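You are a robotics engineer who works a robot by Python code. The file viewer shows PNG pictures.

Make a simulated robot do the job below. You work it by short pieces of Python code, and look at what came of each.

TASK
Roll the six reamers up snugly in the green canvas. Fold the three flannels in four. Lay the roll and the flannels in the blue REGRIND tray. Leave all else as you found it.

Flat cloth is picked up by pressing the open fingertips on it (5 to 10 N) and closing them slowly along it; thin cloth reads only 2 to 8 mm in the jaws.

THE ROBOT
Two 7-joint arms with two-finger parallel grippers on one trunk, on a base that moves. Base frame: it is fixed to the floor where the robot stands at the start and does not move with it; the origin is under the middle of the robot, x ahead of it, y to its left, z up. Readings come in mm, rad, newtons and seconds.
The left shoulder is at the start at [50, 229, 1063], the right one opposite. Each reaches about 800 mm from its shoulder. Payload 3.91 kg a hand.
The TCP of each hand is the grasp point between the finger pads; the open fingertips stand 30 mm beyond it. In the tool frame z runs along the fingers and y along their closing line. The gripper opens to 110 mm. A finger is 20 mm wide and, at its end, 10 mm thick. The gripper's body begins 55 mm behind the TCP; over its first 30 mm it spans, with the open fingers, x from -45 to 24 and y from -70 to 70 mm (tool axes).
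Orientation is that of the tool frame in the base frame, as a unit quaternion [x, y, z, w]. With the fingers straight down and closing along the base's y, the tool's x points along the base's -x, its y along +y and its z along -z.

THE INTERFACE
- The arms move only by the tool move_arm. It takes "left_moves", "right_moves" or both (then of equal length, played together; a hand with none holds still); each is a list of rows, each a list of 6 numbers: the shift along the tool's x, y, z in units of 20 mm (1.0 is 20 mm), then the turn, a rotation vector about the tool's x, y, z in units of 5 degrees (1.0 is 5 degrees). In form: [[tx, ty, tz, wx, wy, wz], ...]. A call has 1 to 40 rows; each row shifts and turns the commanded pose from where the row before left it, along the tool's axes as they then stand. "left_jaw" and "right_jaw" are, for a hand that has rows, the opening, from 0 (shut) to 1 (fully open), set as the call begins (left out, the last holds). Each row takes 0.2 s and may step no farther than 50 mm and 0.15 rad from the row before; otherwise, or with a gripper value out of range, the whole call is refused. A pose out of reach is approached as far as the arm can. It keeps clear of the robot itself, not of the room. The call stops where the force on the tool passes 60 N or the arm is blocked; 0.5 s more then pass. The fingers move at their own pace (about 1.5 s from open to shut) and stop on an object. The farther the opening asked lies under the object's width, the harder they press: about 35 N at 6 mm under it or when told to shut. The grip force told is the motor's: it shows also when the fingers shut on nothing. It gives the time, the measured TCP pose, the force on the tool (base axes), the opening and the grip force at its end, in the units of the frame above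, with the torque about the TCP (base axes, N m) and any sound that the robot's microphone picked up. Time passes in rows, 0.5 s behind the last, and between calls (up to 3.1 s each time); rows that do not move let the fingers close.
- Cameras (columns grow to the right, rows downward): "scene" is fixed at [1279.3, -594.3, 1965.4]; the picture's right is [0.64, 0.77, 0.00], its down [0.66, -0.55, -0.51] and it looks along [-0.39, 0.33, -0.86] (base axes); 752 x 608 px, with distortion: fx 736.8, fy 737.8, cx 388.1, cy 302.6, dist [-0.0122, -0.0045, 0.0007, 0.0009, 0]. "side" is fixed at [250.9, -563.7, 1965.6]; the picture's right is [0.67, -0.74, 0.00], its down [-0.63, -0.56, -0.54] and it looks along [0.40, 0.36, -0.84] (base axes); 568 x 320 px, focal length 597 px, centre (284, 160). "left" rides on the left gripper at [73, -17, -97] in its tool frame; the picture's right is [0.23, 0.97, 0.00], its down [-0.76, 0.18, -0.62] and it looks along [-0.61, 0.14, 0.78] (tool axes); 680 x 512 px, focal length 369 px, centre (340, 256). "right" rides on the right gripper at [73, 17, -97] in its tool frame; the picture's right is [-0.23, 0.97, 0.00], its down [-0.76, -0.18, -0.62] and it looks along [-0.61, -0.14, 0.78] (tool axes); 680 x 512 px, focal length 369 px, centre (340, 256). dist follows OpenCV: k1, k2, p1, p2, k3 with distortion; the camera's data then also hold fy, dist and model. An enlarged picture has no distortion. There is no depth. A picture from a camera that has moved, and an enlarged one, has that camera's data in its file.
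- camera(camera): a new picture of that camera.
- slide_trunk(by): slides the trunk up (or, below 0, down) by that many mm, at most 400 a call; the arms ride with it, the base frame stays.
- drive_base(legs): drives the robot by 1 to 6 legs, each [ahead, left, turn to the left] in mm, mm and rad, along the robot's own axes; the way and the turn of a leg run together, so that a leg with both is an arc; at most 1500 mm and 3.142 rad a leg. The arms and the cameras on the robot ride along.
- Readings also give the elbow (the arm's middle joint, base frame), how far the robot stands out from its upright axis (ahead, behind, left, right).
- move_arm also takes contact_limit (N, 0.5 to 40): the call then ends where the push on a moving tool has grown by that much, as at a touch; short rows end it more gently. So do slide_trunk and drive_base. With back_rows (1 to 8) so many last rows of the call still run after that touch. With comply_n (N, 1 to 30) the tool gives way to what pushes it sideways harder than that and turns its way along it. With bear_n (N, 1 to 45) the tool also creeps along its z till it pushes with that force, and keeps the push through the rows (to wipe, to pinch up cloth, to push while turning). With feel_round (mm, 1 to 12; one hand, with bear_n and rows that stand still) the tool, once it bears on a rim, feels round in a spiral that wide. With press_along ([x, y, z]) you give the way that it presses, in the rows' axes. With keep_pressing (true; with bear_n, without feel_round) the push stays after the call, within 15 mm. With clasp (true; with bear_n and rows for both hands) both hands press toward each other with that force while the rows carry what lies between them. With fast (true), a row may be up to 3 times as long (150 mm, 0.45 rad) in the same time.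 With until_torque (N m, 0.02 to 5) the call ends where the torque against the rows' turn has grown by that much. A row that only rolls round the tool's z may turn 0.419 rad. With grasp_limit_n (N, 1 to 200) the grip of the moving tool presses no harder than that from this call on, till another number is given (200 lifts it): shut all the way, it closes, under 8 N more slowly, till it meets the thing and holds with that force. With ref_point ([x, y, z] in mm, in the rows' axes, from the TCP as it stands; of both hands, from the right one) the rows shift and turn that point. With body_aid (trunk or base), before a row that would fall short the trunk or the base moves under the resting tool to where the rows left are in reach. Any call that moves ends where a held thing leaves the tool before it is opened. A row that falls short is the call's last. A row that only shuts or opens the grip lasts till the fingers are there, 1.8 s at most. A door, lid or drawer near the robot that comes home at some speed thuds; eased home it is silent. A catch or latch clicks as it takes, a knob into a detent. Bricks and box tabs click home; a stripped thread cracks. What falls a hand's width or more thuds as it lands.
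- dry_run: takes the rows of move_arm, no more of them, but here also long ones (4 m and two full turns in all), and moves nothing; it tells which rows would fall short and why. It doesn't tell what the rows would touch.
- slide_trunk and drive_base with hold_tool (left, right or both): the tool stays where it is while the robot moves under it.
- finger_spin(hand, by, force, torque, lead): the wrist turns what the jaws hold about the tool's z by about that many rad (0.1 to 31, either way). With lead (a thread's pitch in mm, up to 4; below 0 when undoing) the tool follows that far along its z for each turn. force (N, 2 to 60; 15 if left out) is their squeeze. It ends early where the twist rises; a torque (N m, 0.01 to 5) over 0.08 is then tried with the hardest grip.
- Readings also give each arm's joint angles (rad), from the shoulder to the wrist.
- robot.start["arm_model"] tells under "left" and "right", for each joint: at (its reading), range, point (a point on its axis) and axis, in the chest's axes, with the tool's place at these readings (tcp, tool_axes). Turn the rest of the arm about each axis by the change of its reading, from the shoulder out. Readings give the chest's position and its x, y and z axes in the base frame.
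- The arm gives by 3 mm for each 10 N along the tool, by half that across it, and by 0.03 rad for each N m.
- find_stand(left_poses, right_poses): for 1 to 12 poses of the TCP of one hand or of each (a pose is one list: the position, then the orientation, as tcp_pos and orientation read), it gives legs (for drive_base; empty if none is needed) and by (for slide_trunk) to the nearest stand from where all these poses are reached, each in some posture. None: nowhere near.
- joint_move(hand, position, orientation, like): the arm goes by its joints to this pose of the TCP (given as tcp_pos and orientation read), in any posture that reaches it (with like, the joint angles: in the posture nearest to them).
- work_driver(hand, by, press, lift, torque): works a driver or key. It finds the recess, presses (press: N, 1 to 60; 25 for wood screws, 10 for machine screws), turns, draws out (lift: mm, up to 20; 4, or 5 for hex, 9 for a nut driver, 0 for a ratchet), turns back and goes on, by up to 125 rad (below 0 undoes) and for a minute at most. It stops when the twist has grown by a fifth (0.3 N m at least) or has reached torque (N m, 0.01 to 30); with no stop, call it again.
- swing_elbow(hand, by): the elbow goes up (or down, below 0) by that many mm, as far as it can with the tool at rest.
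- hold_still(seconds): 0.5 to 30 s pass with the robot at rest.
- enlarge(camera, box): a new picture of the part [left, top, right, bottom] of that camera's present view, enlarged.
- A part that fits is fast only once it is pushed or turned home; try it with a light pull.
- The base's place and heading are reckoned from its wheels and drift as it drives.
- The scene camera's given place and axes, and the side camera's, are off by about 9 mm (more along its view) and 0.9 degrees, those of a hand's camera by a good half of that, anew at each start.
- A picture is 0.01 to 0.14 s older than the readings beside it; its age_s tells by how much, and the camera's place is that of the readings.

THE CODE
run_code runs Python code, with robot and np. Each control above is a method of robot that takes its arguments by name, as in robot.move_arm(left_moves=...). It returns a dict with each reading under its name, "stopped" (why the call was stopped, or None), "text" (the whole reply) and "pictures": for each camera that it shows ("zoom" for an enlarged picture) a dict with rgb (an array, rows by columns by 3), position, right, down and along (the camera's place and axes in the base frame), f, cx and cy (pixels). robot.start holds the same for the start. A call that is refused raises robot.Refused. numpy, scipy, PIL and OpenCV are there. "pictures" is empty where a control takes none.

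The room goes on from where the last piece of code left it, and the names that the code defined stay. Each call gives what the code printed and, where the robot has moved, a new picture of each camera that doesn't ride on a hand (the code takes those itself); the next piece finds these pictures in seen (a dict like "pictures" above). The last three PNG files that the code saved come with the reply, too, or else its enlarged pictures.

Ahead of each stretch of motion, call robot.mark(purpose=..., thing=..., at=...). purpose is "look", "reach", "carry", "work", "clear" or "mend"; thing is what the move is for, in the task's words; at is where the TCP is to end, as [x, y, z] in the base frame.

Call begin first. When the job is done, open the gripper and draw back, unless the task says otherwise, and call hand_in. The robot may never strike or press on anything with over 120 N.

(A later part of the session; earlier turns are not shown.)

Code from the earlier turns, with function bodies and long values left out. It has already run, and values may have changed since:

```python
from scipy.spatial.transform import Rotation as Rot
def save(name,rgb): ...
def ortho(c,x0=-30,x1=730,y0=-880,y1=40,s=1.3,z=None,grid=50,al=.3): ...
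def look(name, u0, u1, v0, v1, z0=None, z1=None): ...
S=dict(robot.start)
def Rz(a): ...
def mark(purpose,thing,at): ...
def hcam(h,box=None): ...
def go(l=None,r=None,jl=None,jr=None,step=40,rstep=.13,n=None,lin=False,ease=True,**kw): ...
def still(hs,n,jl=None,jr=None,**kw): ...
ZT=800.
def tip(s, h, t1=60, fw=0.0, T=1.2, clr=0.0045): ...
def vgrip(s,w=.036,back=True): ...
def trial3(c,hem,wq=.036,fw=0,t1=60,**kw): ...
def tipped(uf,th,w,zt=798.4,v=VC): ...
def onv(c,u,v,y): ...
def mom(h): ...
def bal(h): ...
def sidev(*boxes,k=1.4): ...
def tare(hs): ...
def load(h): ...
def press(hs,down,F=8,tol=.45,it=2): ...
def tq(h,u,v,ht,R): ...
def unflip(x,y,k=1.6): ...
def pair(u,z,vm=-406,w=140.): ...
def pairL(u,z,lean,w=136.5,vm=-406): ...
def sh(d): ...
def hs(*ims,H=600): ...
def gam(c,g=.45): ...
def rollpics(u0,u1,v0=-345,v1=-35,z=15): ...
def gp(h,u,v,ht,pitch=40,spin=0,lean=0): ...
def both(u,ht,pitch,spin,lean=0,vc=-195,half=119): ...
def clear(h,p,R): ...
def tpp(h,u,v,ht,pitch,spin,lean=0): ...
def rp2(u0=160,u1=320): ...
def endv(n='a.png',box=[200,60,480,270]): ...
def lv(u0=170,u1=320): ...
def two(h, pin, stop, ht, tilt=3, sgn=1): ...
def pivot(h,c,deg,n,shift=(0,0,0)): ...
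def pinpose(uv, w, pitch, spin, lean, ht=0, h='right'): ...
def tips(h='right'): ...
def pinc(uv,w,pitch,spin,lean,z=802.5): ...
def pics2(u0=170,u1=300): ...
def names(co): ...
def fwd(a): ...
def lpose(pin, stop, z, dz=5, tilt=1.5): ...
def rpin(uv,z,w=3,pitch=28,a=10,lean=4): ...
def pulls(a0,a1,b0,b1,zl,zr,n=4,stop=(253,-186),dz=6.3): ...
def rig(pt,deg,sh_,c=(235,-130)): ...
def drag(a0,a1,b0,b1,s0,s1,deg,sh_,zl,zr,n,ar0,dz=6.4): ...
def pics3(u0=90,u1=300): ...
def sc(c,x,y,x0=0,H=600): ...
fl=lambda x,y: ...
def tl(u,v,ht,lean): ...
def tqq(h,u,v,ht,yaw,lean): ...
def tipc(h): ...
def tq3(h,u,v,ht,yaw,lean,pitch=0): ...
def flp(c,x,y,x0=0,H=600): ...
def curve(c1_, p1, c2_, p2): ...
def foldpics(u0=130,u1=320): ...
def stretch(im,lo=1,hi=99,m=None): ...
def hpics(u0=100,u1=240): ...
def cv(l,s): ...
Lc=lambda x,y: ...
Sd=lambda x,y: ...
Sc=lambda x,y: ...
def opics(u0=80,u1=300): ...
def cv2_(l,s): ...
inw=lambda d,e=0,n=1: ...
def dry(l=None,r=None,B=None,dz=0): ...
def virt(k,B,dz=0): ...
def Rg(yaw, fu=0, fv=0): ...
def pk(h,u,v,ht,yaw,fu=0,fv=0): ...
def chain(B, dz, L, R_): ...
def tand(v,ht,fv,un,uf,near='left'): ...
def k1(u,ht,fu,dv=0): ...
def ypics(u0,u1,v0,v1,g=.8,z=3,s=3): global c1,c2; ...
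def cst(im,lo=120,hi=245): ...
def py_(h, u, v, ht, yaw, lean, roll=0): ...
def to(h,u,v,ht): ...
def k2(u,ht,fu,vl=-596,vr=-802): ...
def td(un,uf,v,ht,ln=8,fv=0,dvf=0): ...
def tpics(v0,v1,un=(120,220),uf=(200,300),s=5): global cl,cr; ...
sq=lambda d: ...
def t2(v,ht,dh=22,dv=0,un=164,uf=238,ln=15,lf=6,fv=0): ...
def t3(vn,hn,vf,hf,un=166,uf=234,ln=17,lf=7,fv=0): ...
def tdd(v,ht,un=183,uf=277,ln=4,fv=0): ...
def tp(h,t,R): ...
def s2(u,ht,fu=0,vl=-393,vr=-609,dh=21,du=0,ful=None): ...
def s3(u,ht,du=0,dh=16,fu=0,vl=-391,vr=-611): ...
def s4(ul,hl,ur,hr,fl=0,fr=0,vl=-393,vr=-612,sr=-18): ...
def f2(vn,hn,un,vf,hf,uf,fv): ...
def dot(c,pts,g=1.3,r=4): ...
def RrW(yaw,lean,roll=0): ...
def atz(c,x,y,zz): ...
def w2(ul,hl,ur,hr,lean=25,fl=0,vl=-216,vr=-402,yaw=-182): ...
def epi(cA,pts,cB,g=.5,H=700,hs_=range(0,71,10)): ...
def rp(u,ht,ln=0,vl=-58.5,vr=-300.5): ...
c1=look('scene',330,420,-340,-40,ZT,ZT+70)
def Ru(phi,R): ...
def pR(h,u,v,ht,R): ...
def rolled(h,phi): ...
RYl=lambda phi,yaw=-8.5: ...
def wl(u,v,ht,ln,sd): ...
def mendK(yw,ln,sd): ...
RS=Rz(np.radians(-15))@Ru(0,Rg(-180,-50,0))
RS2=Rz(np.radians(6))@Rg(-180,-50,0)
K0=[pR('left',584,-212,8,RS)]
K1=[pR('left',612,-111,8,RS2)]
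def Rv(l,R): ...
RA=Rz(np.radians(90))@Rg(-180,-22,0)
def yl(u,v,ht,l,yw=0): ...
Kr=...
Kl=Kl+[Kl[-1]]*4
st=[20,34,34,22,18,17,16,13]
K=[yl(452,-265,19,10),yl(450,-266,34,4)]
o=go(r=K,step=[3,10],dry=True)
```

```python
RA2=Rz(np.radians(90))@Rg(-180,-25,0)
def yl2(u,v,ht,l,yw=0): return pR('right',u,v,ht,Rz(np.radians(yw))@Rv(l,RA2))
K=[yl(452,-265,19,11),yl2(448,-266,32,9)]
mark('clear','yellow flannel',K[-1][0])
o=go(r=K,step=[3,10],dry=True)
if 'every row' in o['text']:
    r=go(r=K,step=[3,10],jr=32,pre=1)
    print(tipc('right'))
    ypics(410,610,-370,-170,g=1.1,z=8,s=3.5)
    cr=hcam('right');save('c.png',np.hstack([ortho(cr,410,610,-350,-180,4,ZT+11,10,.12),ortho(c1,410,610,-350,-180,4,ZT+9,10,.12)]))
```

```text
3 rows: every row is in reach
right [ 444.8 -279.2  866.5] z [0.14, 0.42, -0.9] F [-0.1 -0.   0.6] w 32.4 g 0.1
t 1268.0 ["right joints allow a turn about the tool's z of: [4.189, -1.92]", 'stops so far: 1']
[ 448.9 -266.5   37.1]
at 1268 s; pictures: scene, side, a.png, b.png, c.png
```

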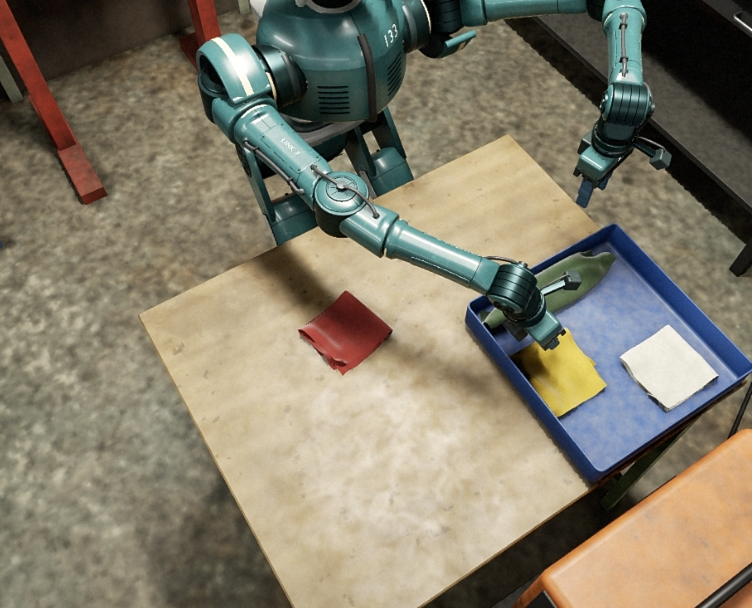

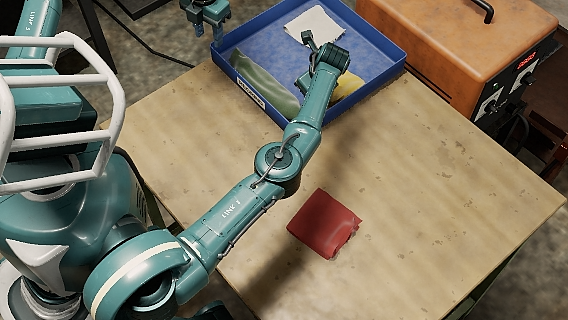

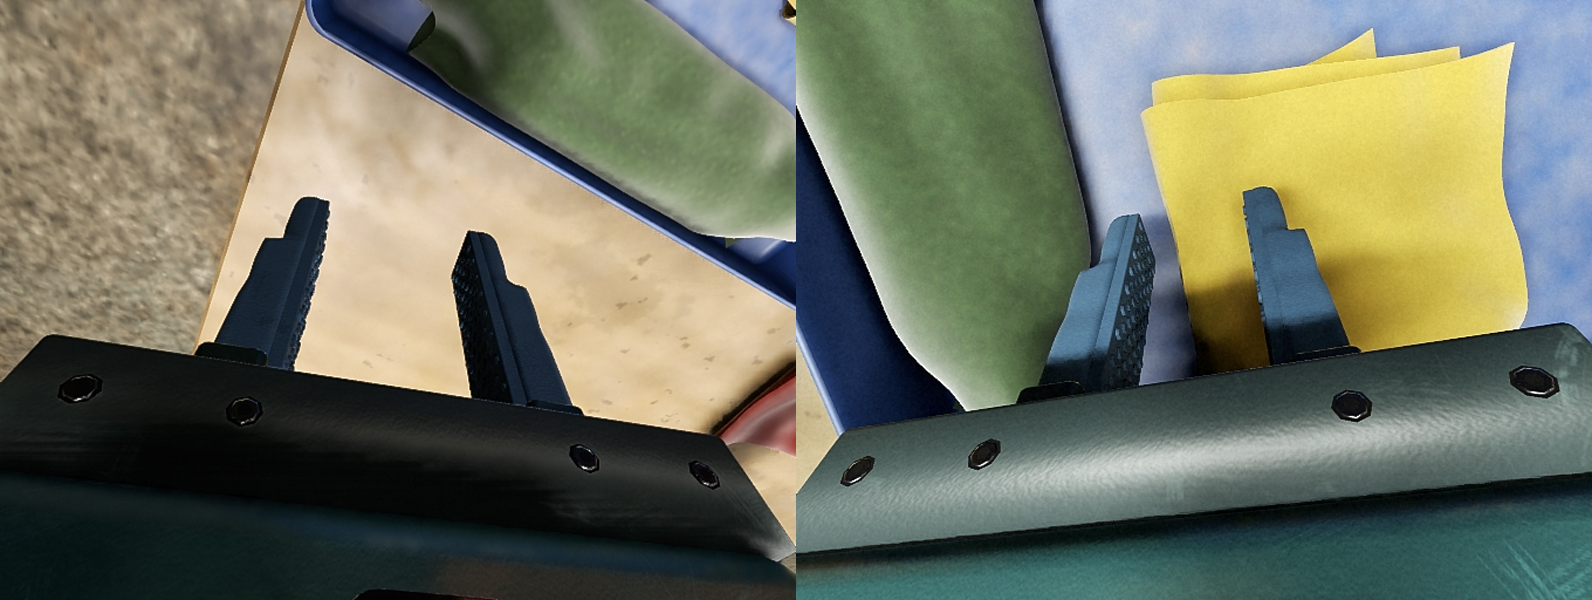

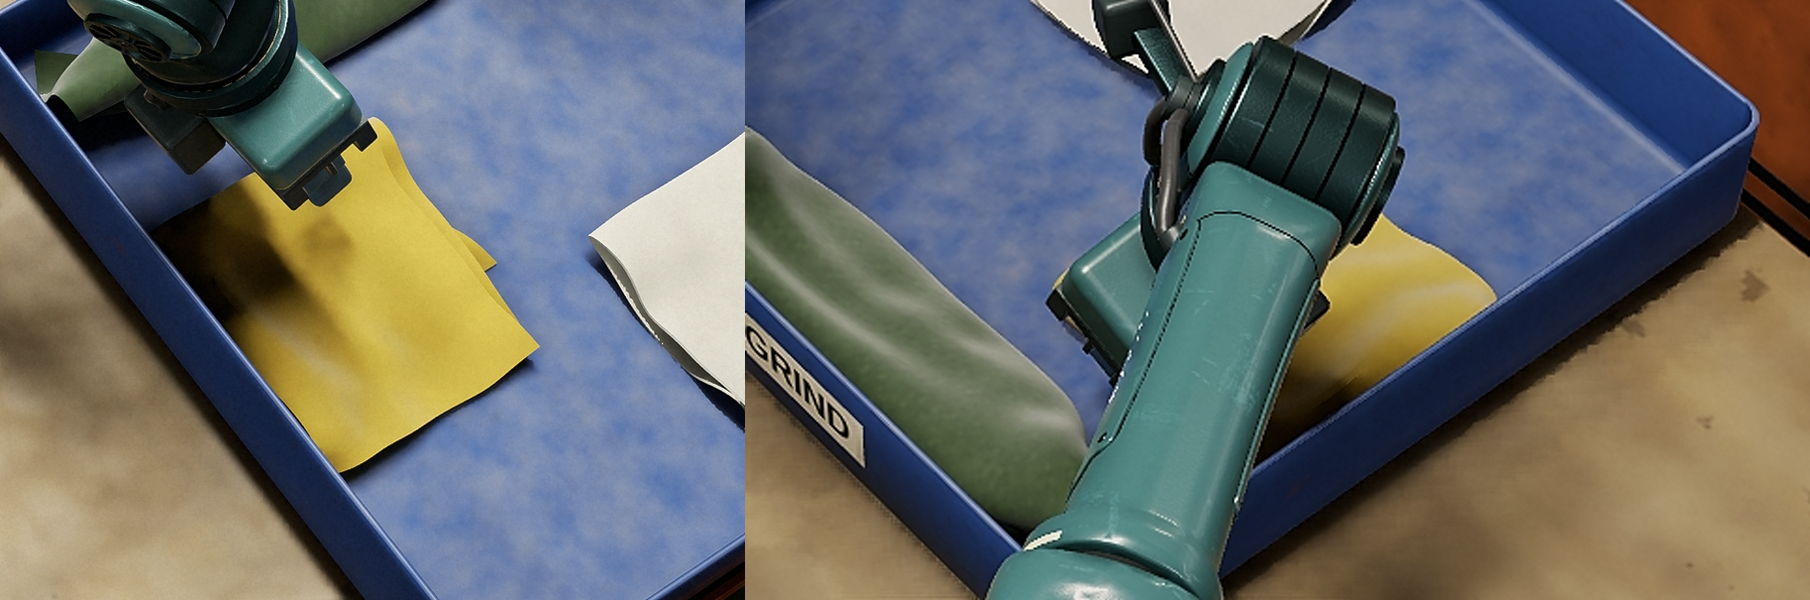

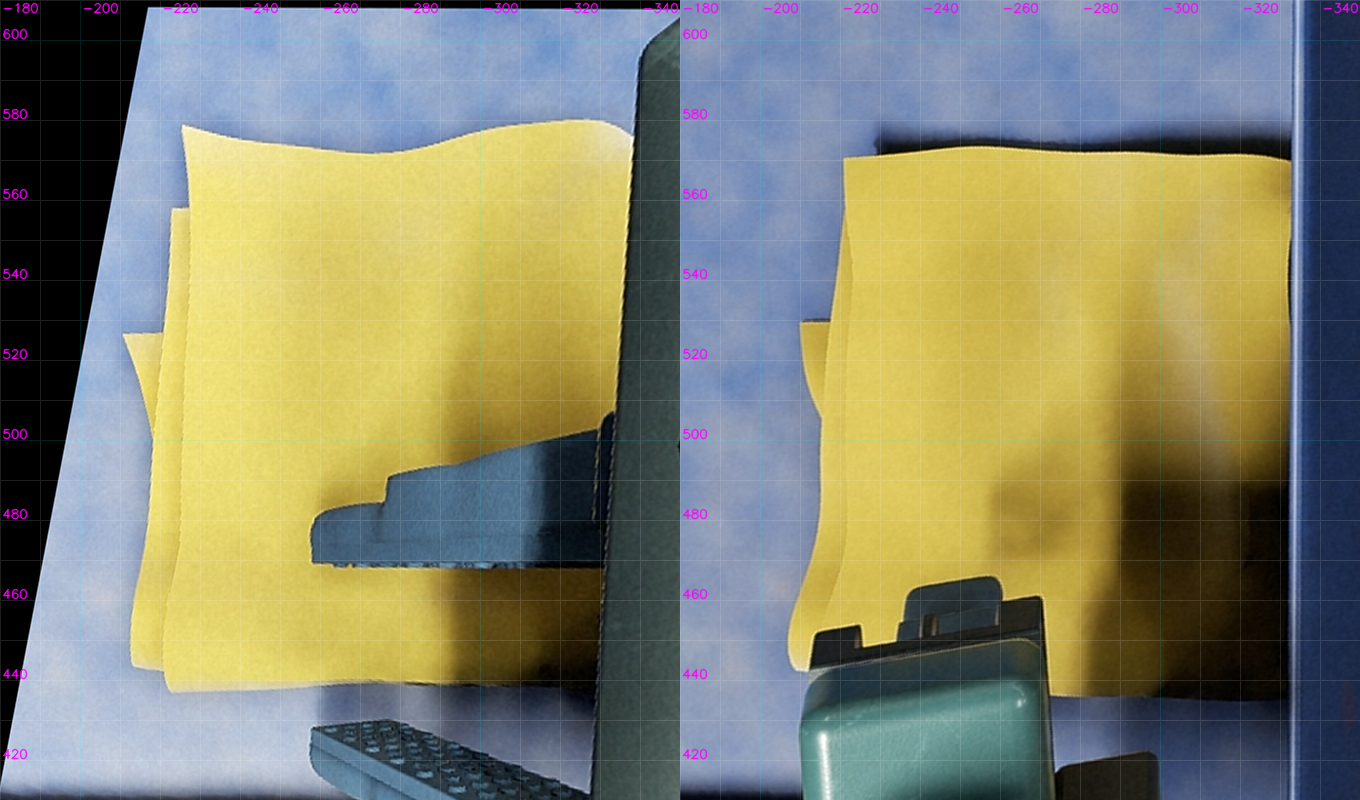

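```python
def yl3(u,v,ht,l,ln): return pR('right',u,v,ht,Rv(l,Rz(np.radians(90))@Rg(-180,-ln,0)))
for l,ln in((5,26),(5,28),(6,28),(7,28)):
    K=[yl3(449,-266,14,l,ln),yl3(449,-266,5.5,l,ln)]
    o=go(r=K,step=8,dry=True)
    if 'every row' in o['text']: break
print(l,ln)
if 'every row' in o['text']:
    mark('mend','yellow flannel',K[-1][0])
    r=go(r=K[:1],step=10)
    tare(['right'])
    r=go(r=K[1:],n=2,post=3,bear_n=5.5)
    M,N=load('right');print('N',round(N,1),'balance',round(M/max(N,1)/((S['right_gripper_width']+10)/2e3),2),tipc('right'))
    cr=hcam('right');save('a.png',hs(gam(cr,1.1),H=700))
```

```text
4 rows: right hand would fall short: row 3 (row 3: the arm is stretched; short by 9.0 mm and 0.017 rad; no clear posture reaches the last pose from here; it does with the base 100.0 mm ahead and 0.0 to the left; it does with the tool turned by [0.349, -0.367, -0.122] rad about the base axes; with body_aid the robot looks for a place from which the rows are in reach)
4 rows: right hand would fall short: row 3 (row 3: the arm is stretched; short by 6.0 mm and 0.017 rad; the last pose is in reach with the trunk moved by -50.0 mm; with body_aid the robot looks for a place from which the rows are in reach)
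4 rows: every row is in reach
6 28
right [ 445.5 -279.8  847.5] z [0.09, 0.47, -0.88] F [-0.3  0.1  0.9] w 32.4 g 0.1
t 1269.0 ["right joints allow a turn about the tool's z of: [4.363, -1.745]", 'stops so far: 1']
right [ 445.8 -279.3  840.5] z [0.09, 0.47, -0.88] F [0.4 0.6 6.4] w 32.4 g 0.0
t 1270.1 ["right joints allow a turn about the tool's z of: [4.363, -1.745]", 'stops so far: 1']
N 4.5 balance 0.4 [ 448.6 -265.1   11.7]
at 1270 s; pictures: scene, side, a.png
```

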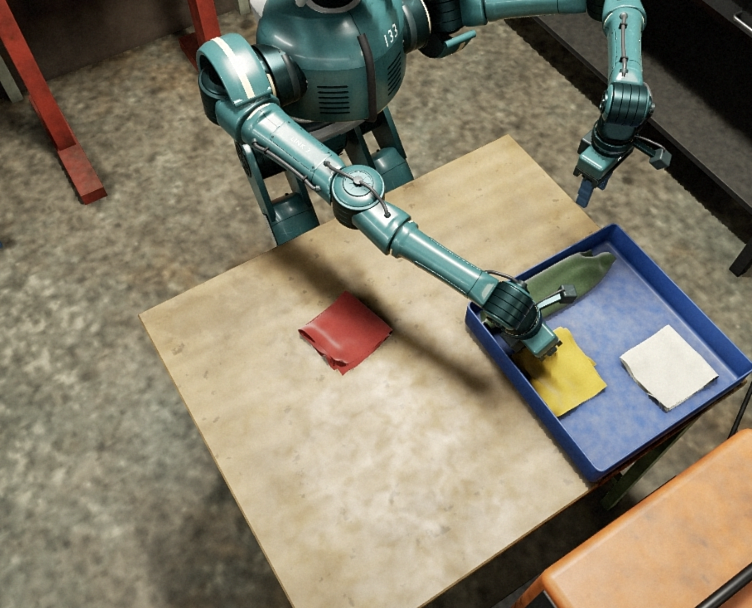

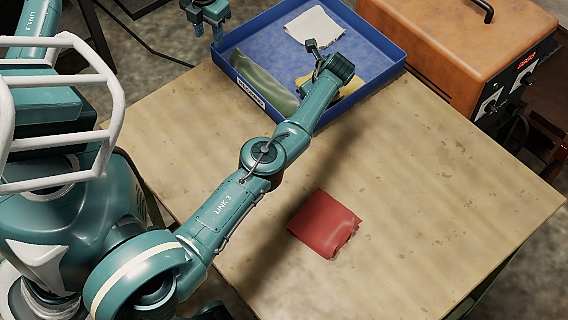

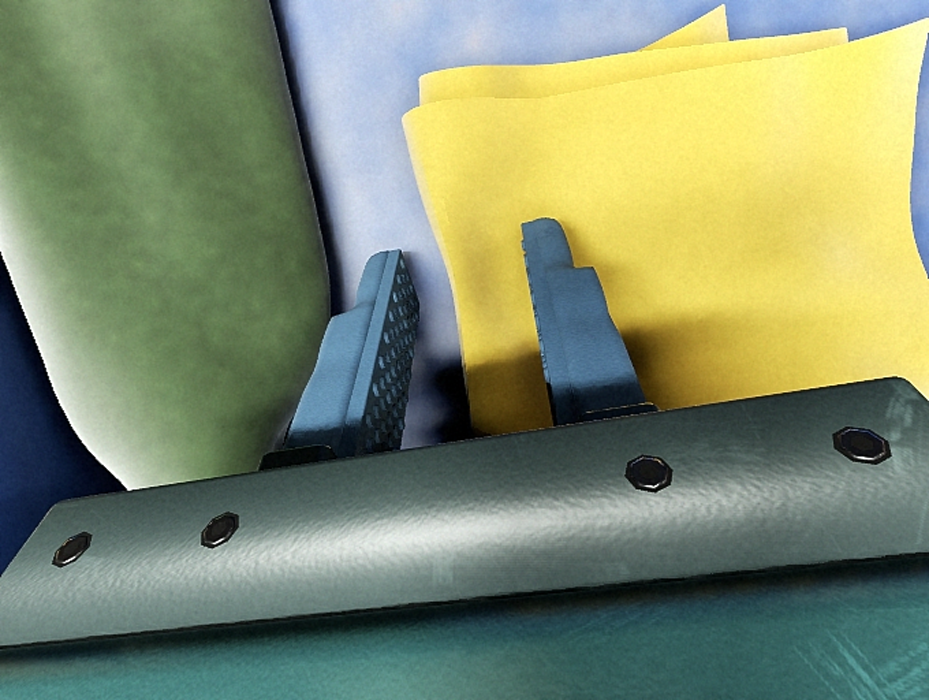

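```python
r=still(['right'],4,jr=0,bear_n=5.5)
print(tipc('right'))
cr=hcam('right');c1=look('scene',410,610,-370,-170,ZT,ZT+30)
save('a.png',hs(gam(cr,1.1),gam(c1,1.1),H=700))
save('c.png',np.hstack([ortho(cr,410,610,-350,-180,4,ZT+11,10,.12),ortho(c1,410,610,-350,-180,4,ZT+9,10,.12)]))
```

```text
right [ 446.  -281.1  842.8] z [0.09, 0.47, -0.88] F [-0.   0.2  6.7] w 4.5 g 34.5
t 1271.8 ["right joints allow a turn about the tool's z of: [4.363, -1.745]", 'stops so far: 1']
[ 448.8 -267.    13.9]
at 1272 s; pictures: scene, side, a.png, c.png
```

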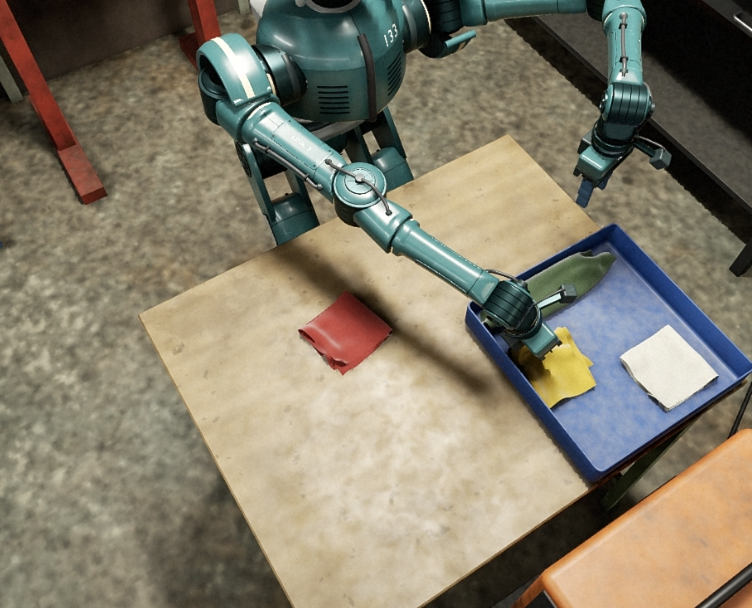

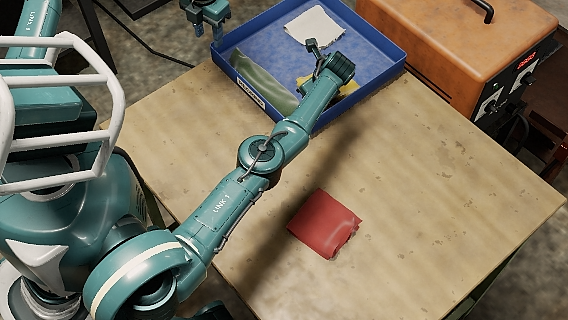

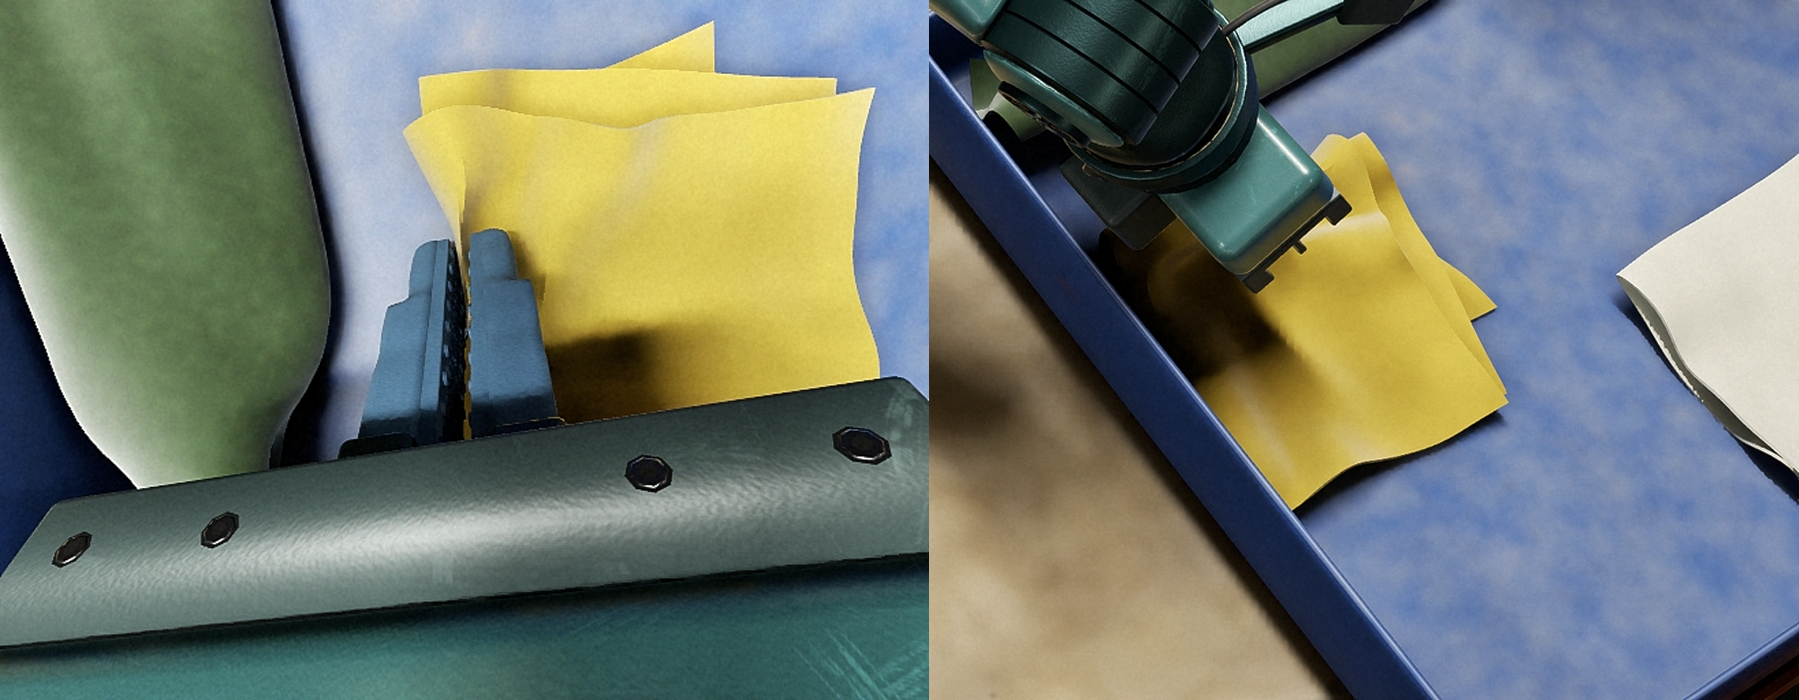

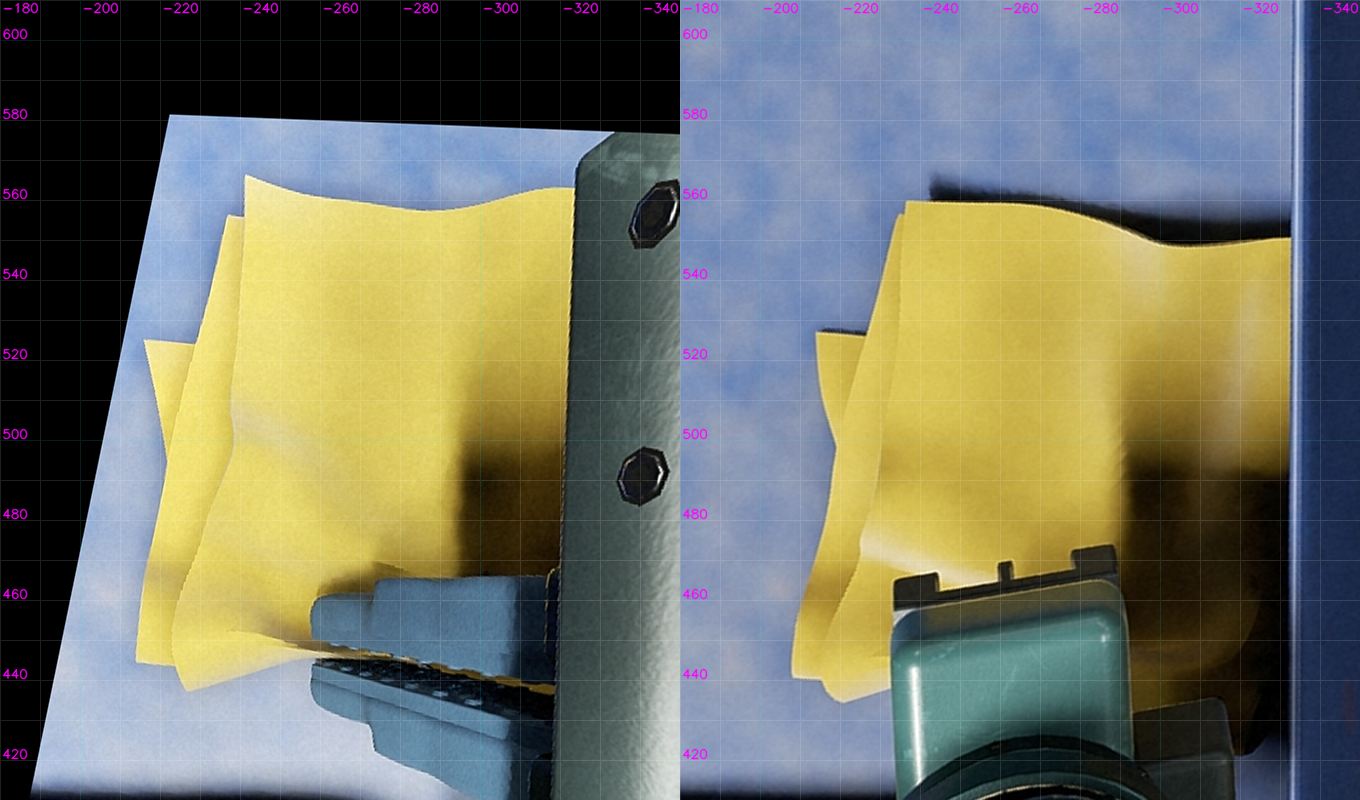

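```python
K=[yl3(446,-267,13,8,28),yl3(440,-270,45,10,26),yl3(420,-300,100,8,20)]
o=go(r=K,step=[3,12,24],dry=True)
if 'every row' in o['text']:
    mark('clear','yellow flannel',K[-1][0])
    r=go(r=K,step=[3,12,24],jr=30,pre=1)
    print(tipc('right'))
    ypics(410,610,-370,-170,g=1.1,z=8,s=3.5)
    cr=hcam('right');save('c.png',np.hstack([ortho(cr,410,610,-360,-190,4,ZT+11,10,.12),ortho(c1,410,610,-360,-190,4,ZT+9,10,.12)]))
```

```text
9 rows: every row is in reach
right [ 415.5 -310.5  931.7] z [0.14, 0.34, -0.93] F [-0.3  0.1  0.7] w 30.0 g 0.1
t 1275.6 ["right joints allow a turn about the tool's z of: [4.014, -2.094]", 'stops so far: 1']
[ 419.5 -300.3  101.3]
at 1276 s; pictures: scene, side, a.png, b.png, c.png
```

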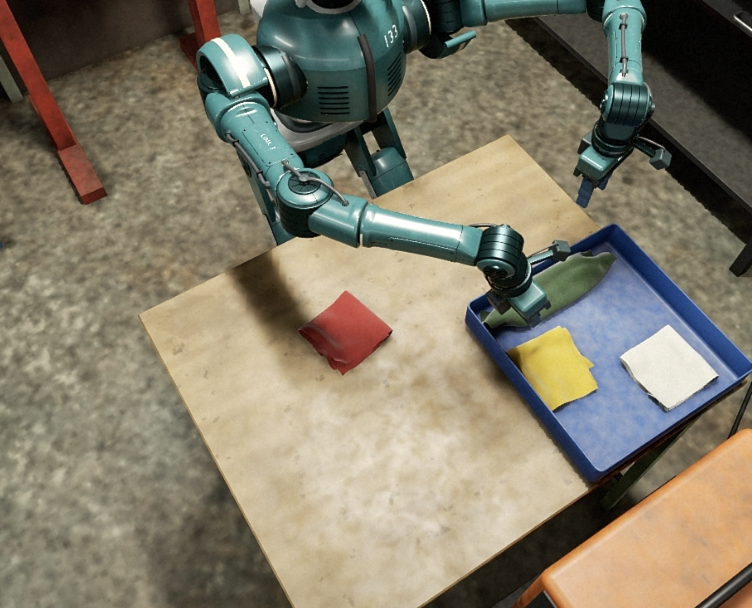

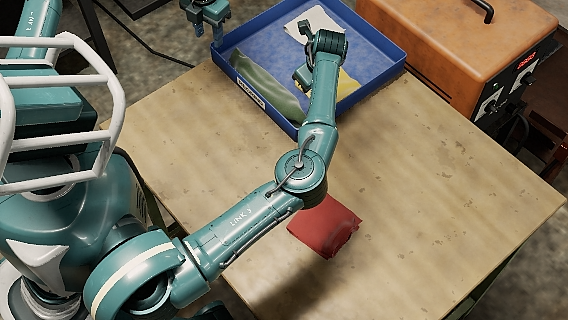

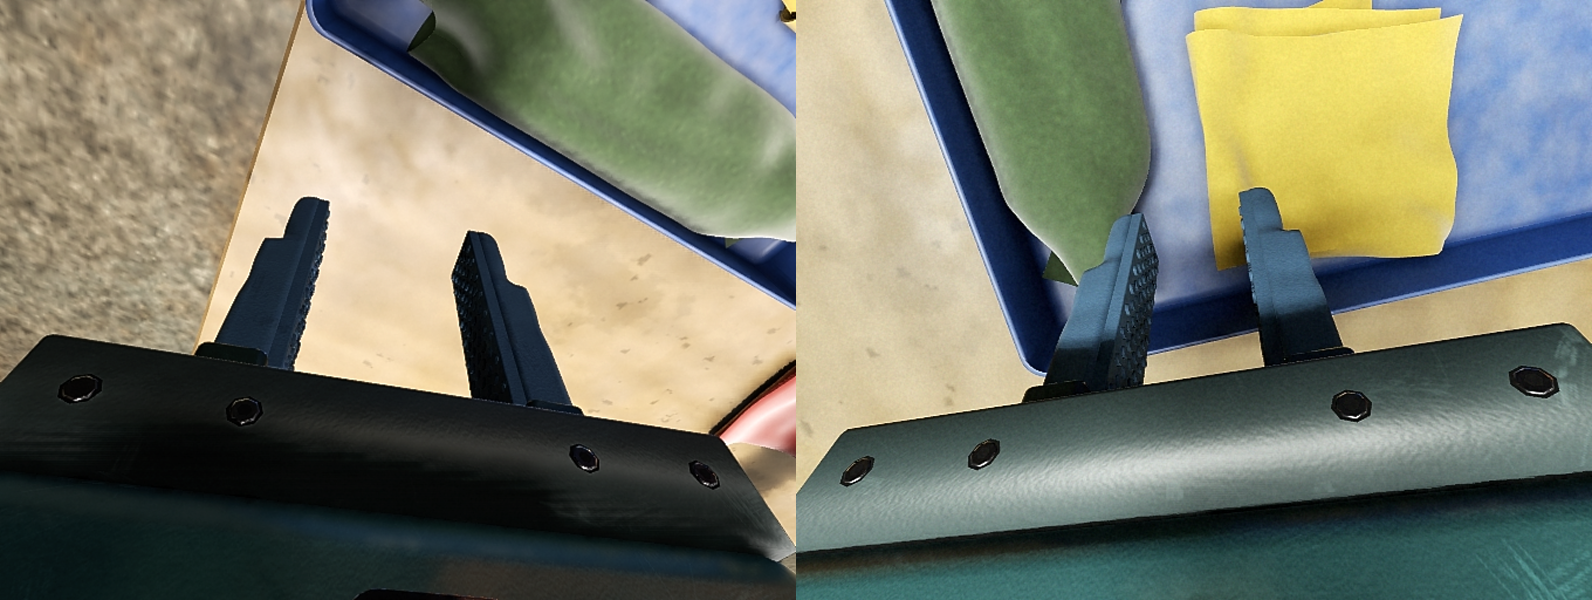

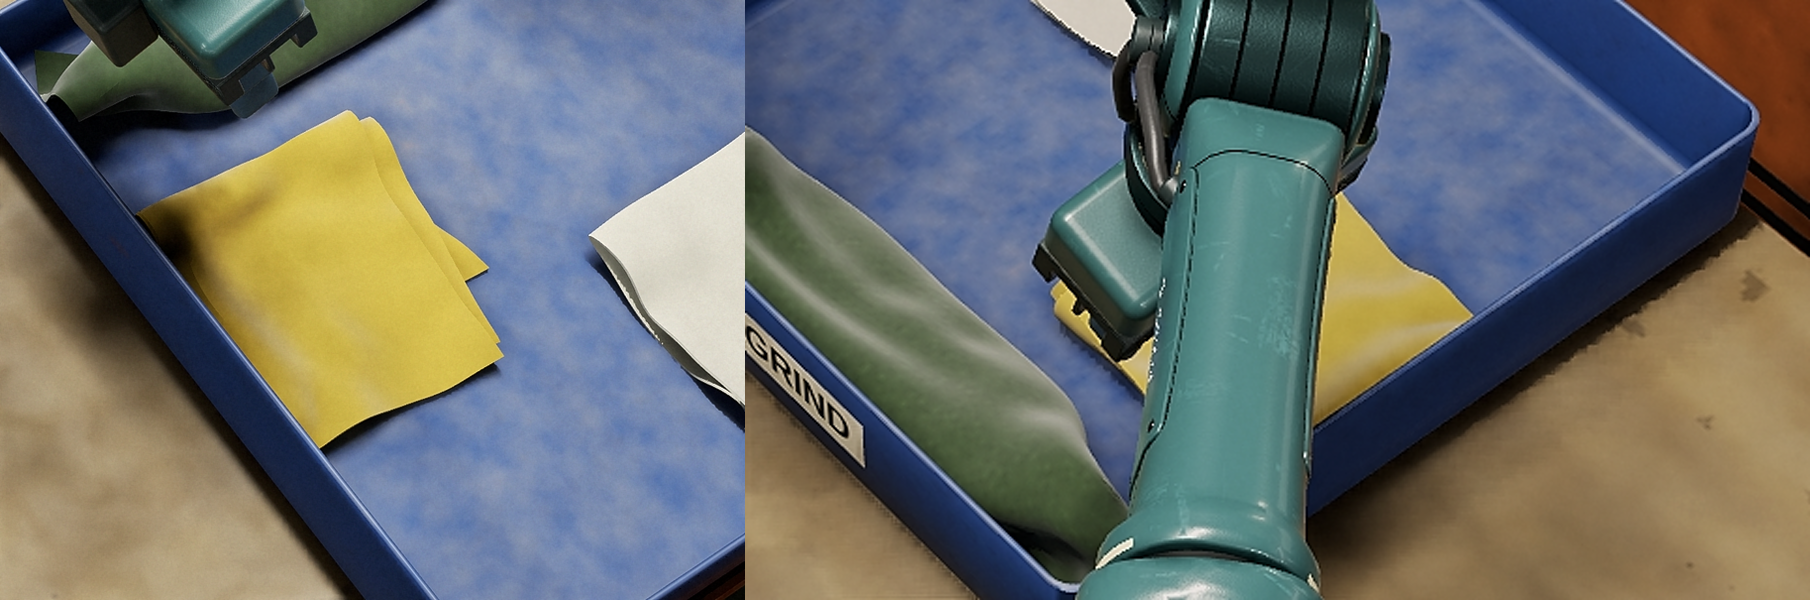

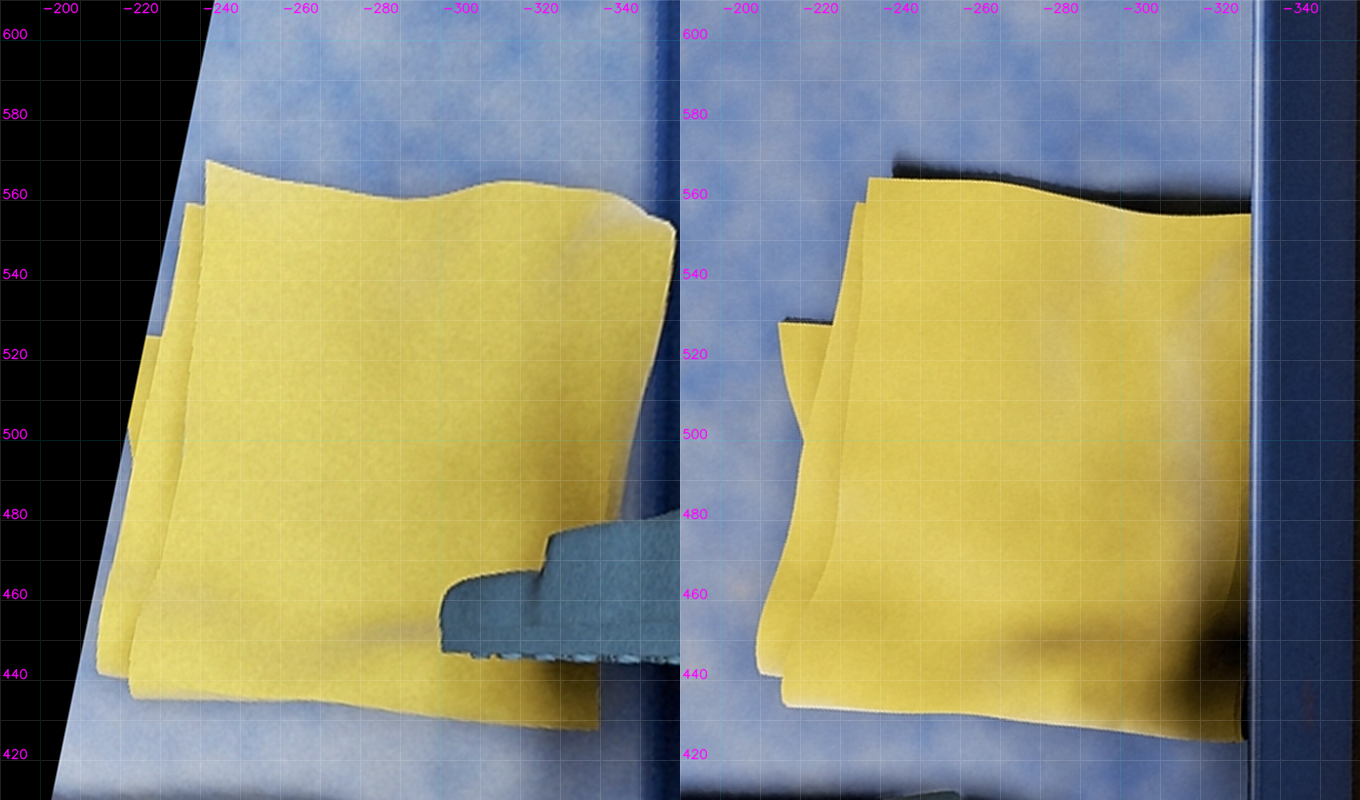

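```python
ypics(320,700,-370,0,.8,6,2.2)
print(tipc('left'),tipc('right'))
```

```text
[300.9 -71.8 144.8] [ 419.5 -300.3  101.3]
at 1276 s; pictures: a.png, b.png, c.png
```

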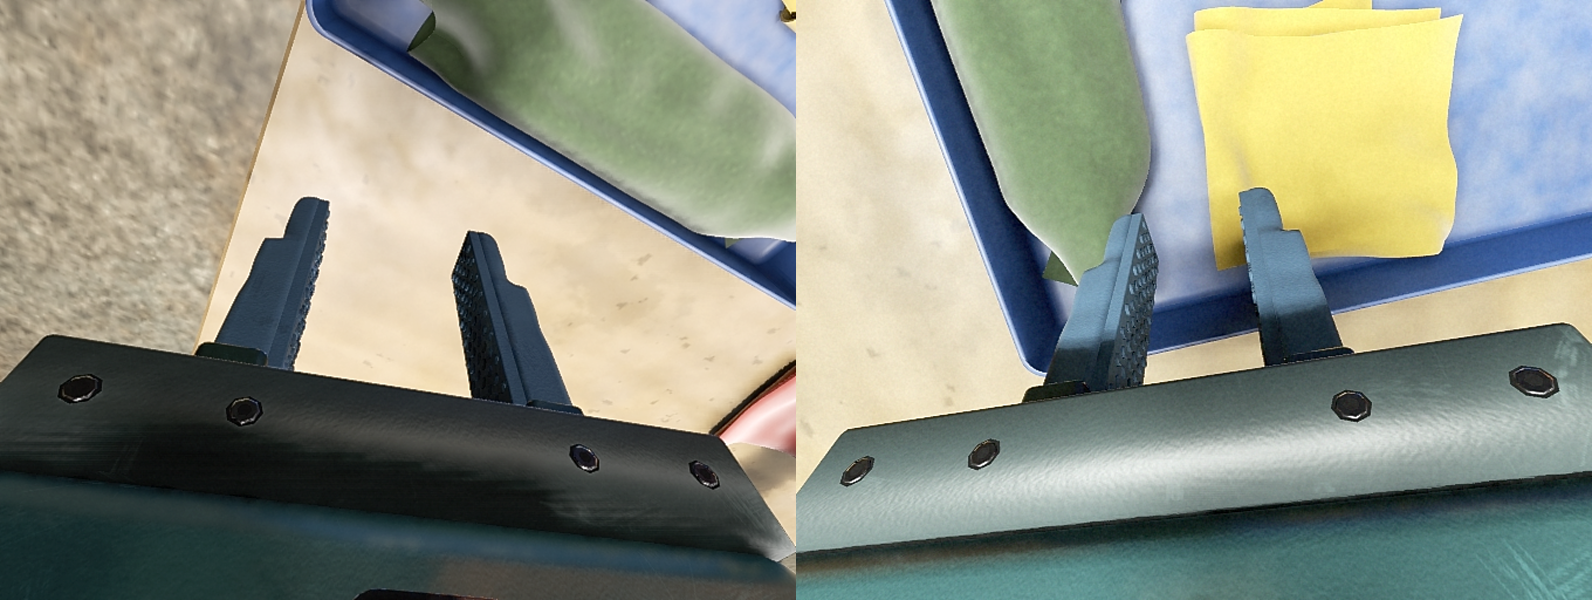

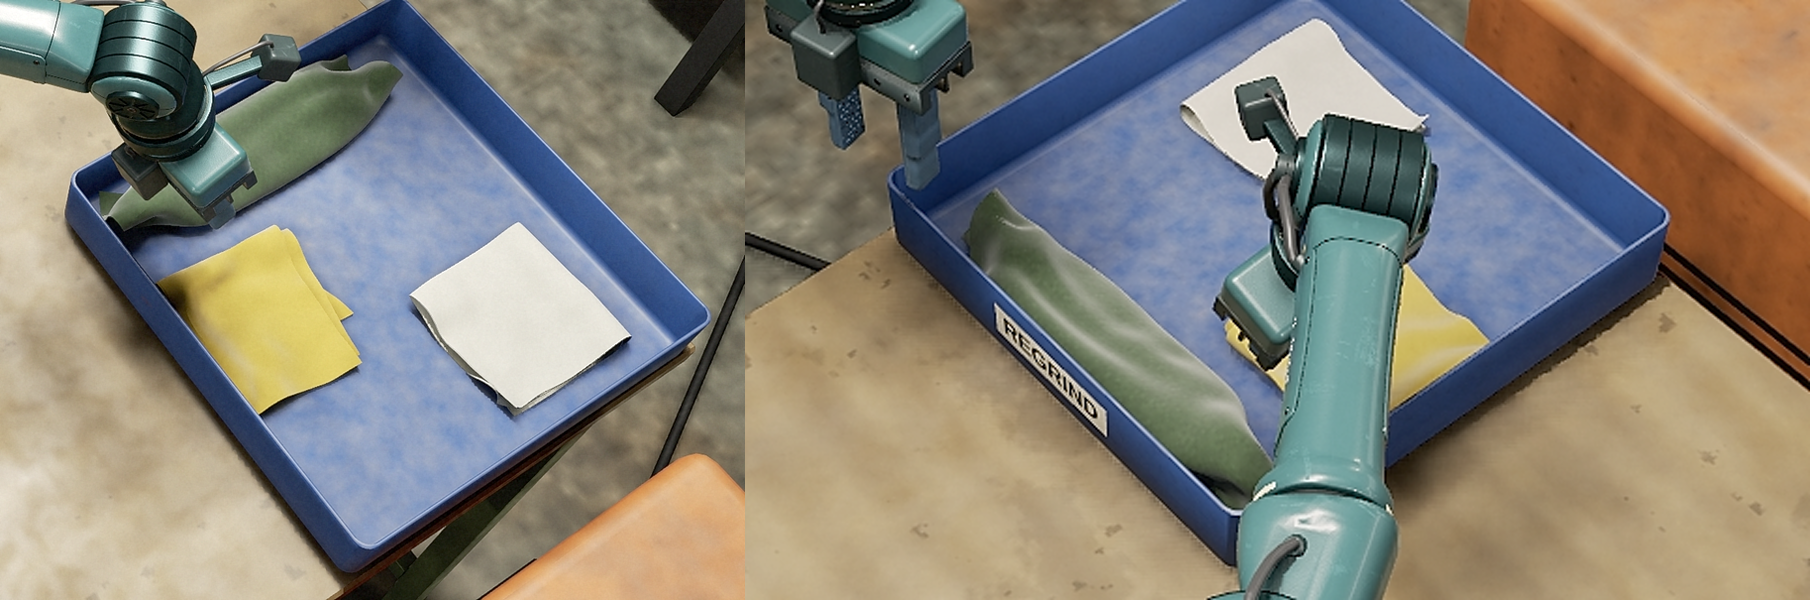

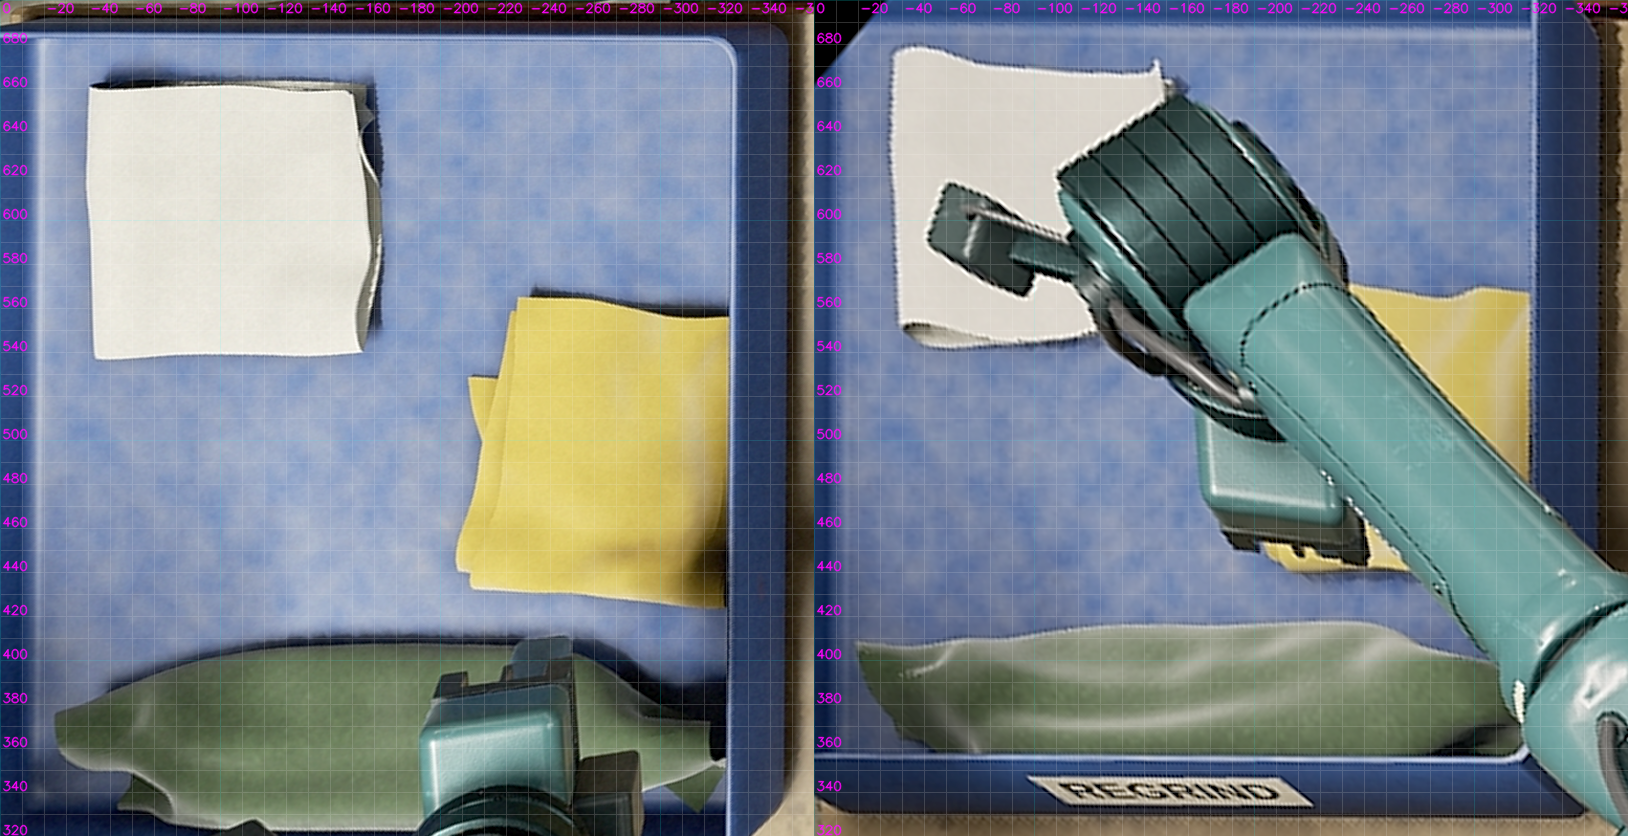

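```python
z1=look('scene',490,580,-280,-195,ZT,ZT+15)
z2=look('scene',415,480,-260,-195,ZT,ZT+15)
save('a.png',hs(gam(z1,1.6),gam(z2,1.6),H=700))
z3=hcam('right',[310,0,600,250])
im=z3['rgb'].astype(float)
b=im[...,2];g=im[...,1]
save('b.png',hs(gam(z3,2.2),H=900))
z4=look('scene',420,580,-355,-200,ZT,ZT+15)
save('c.png',hs(gam(z4,2.0),H=900))
```

```text
at 1276 s; pictures: a.png, b.png, c.png
```

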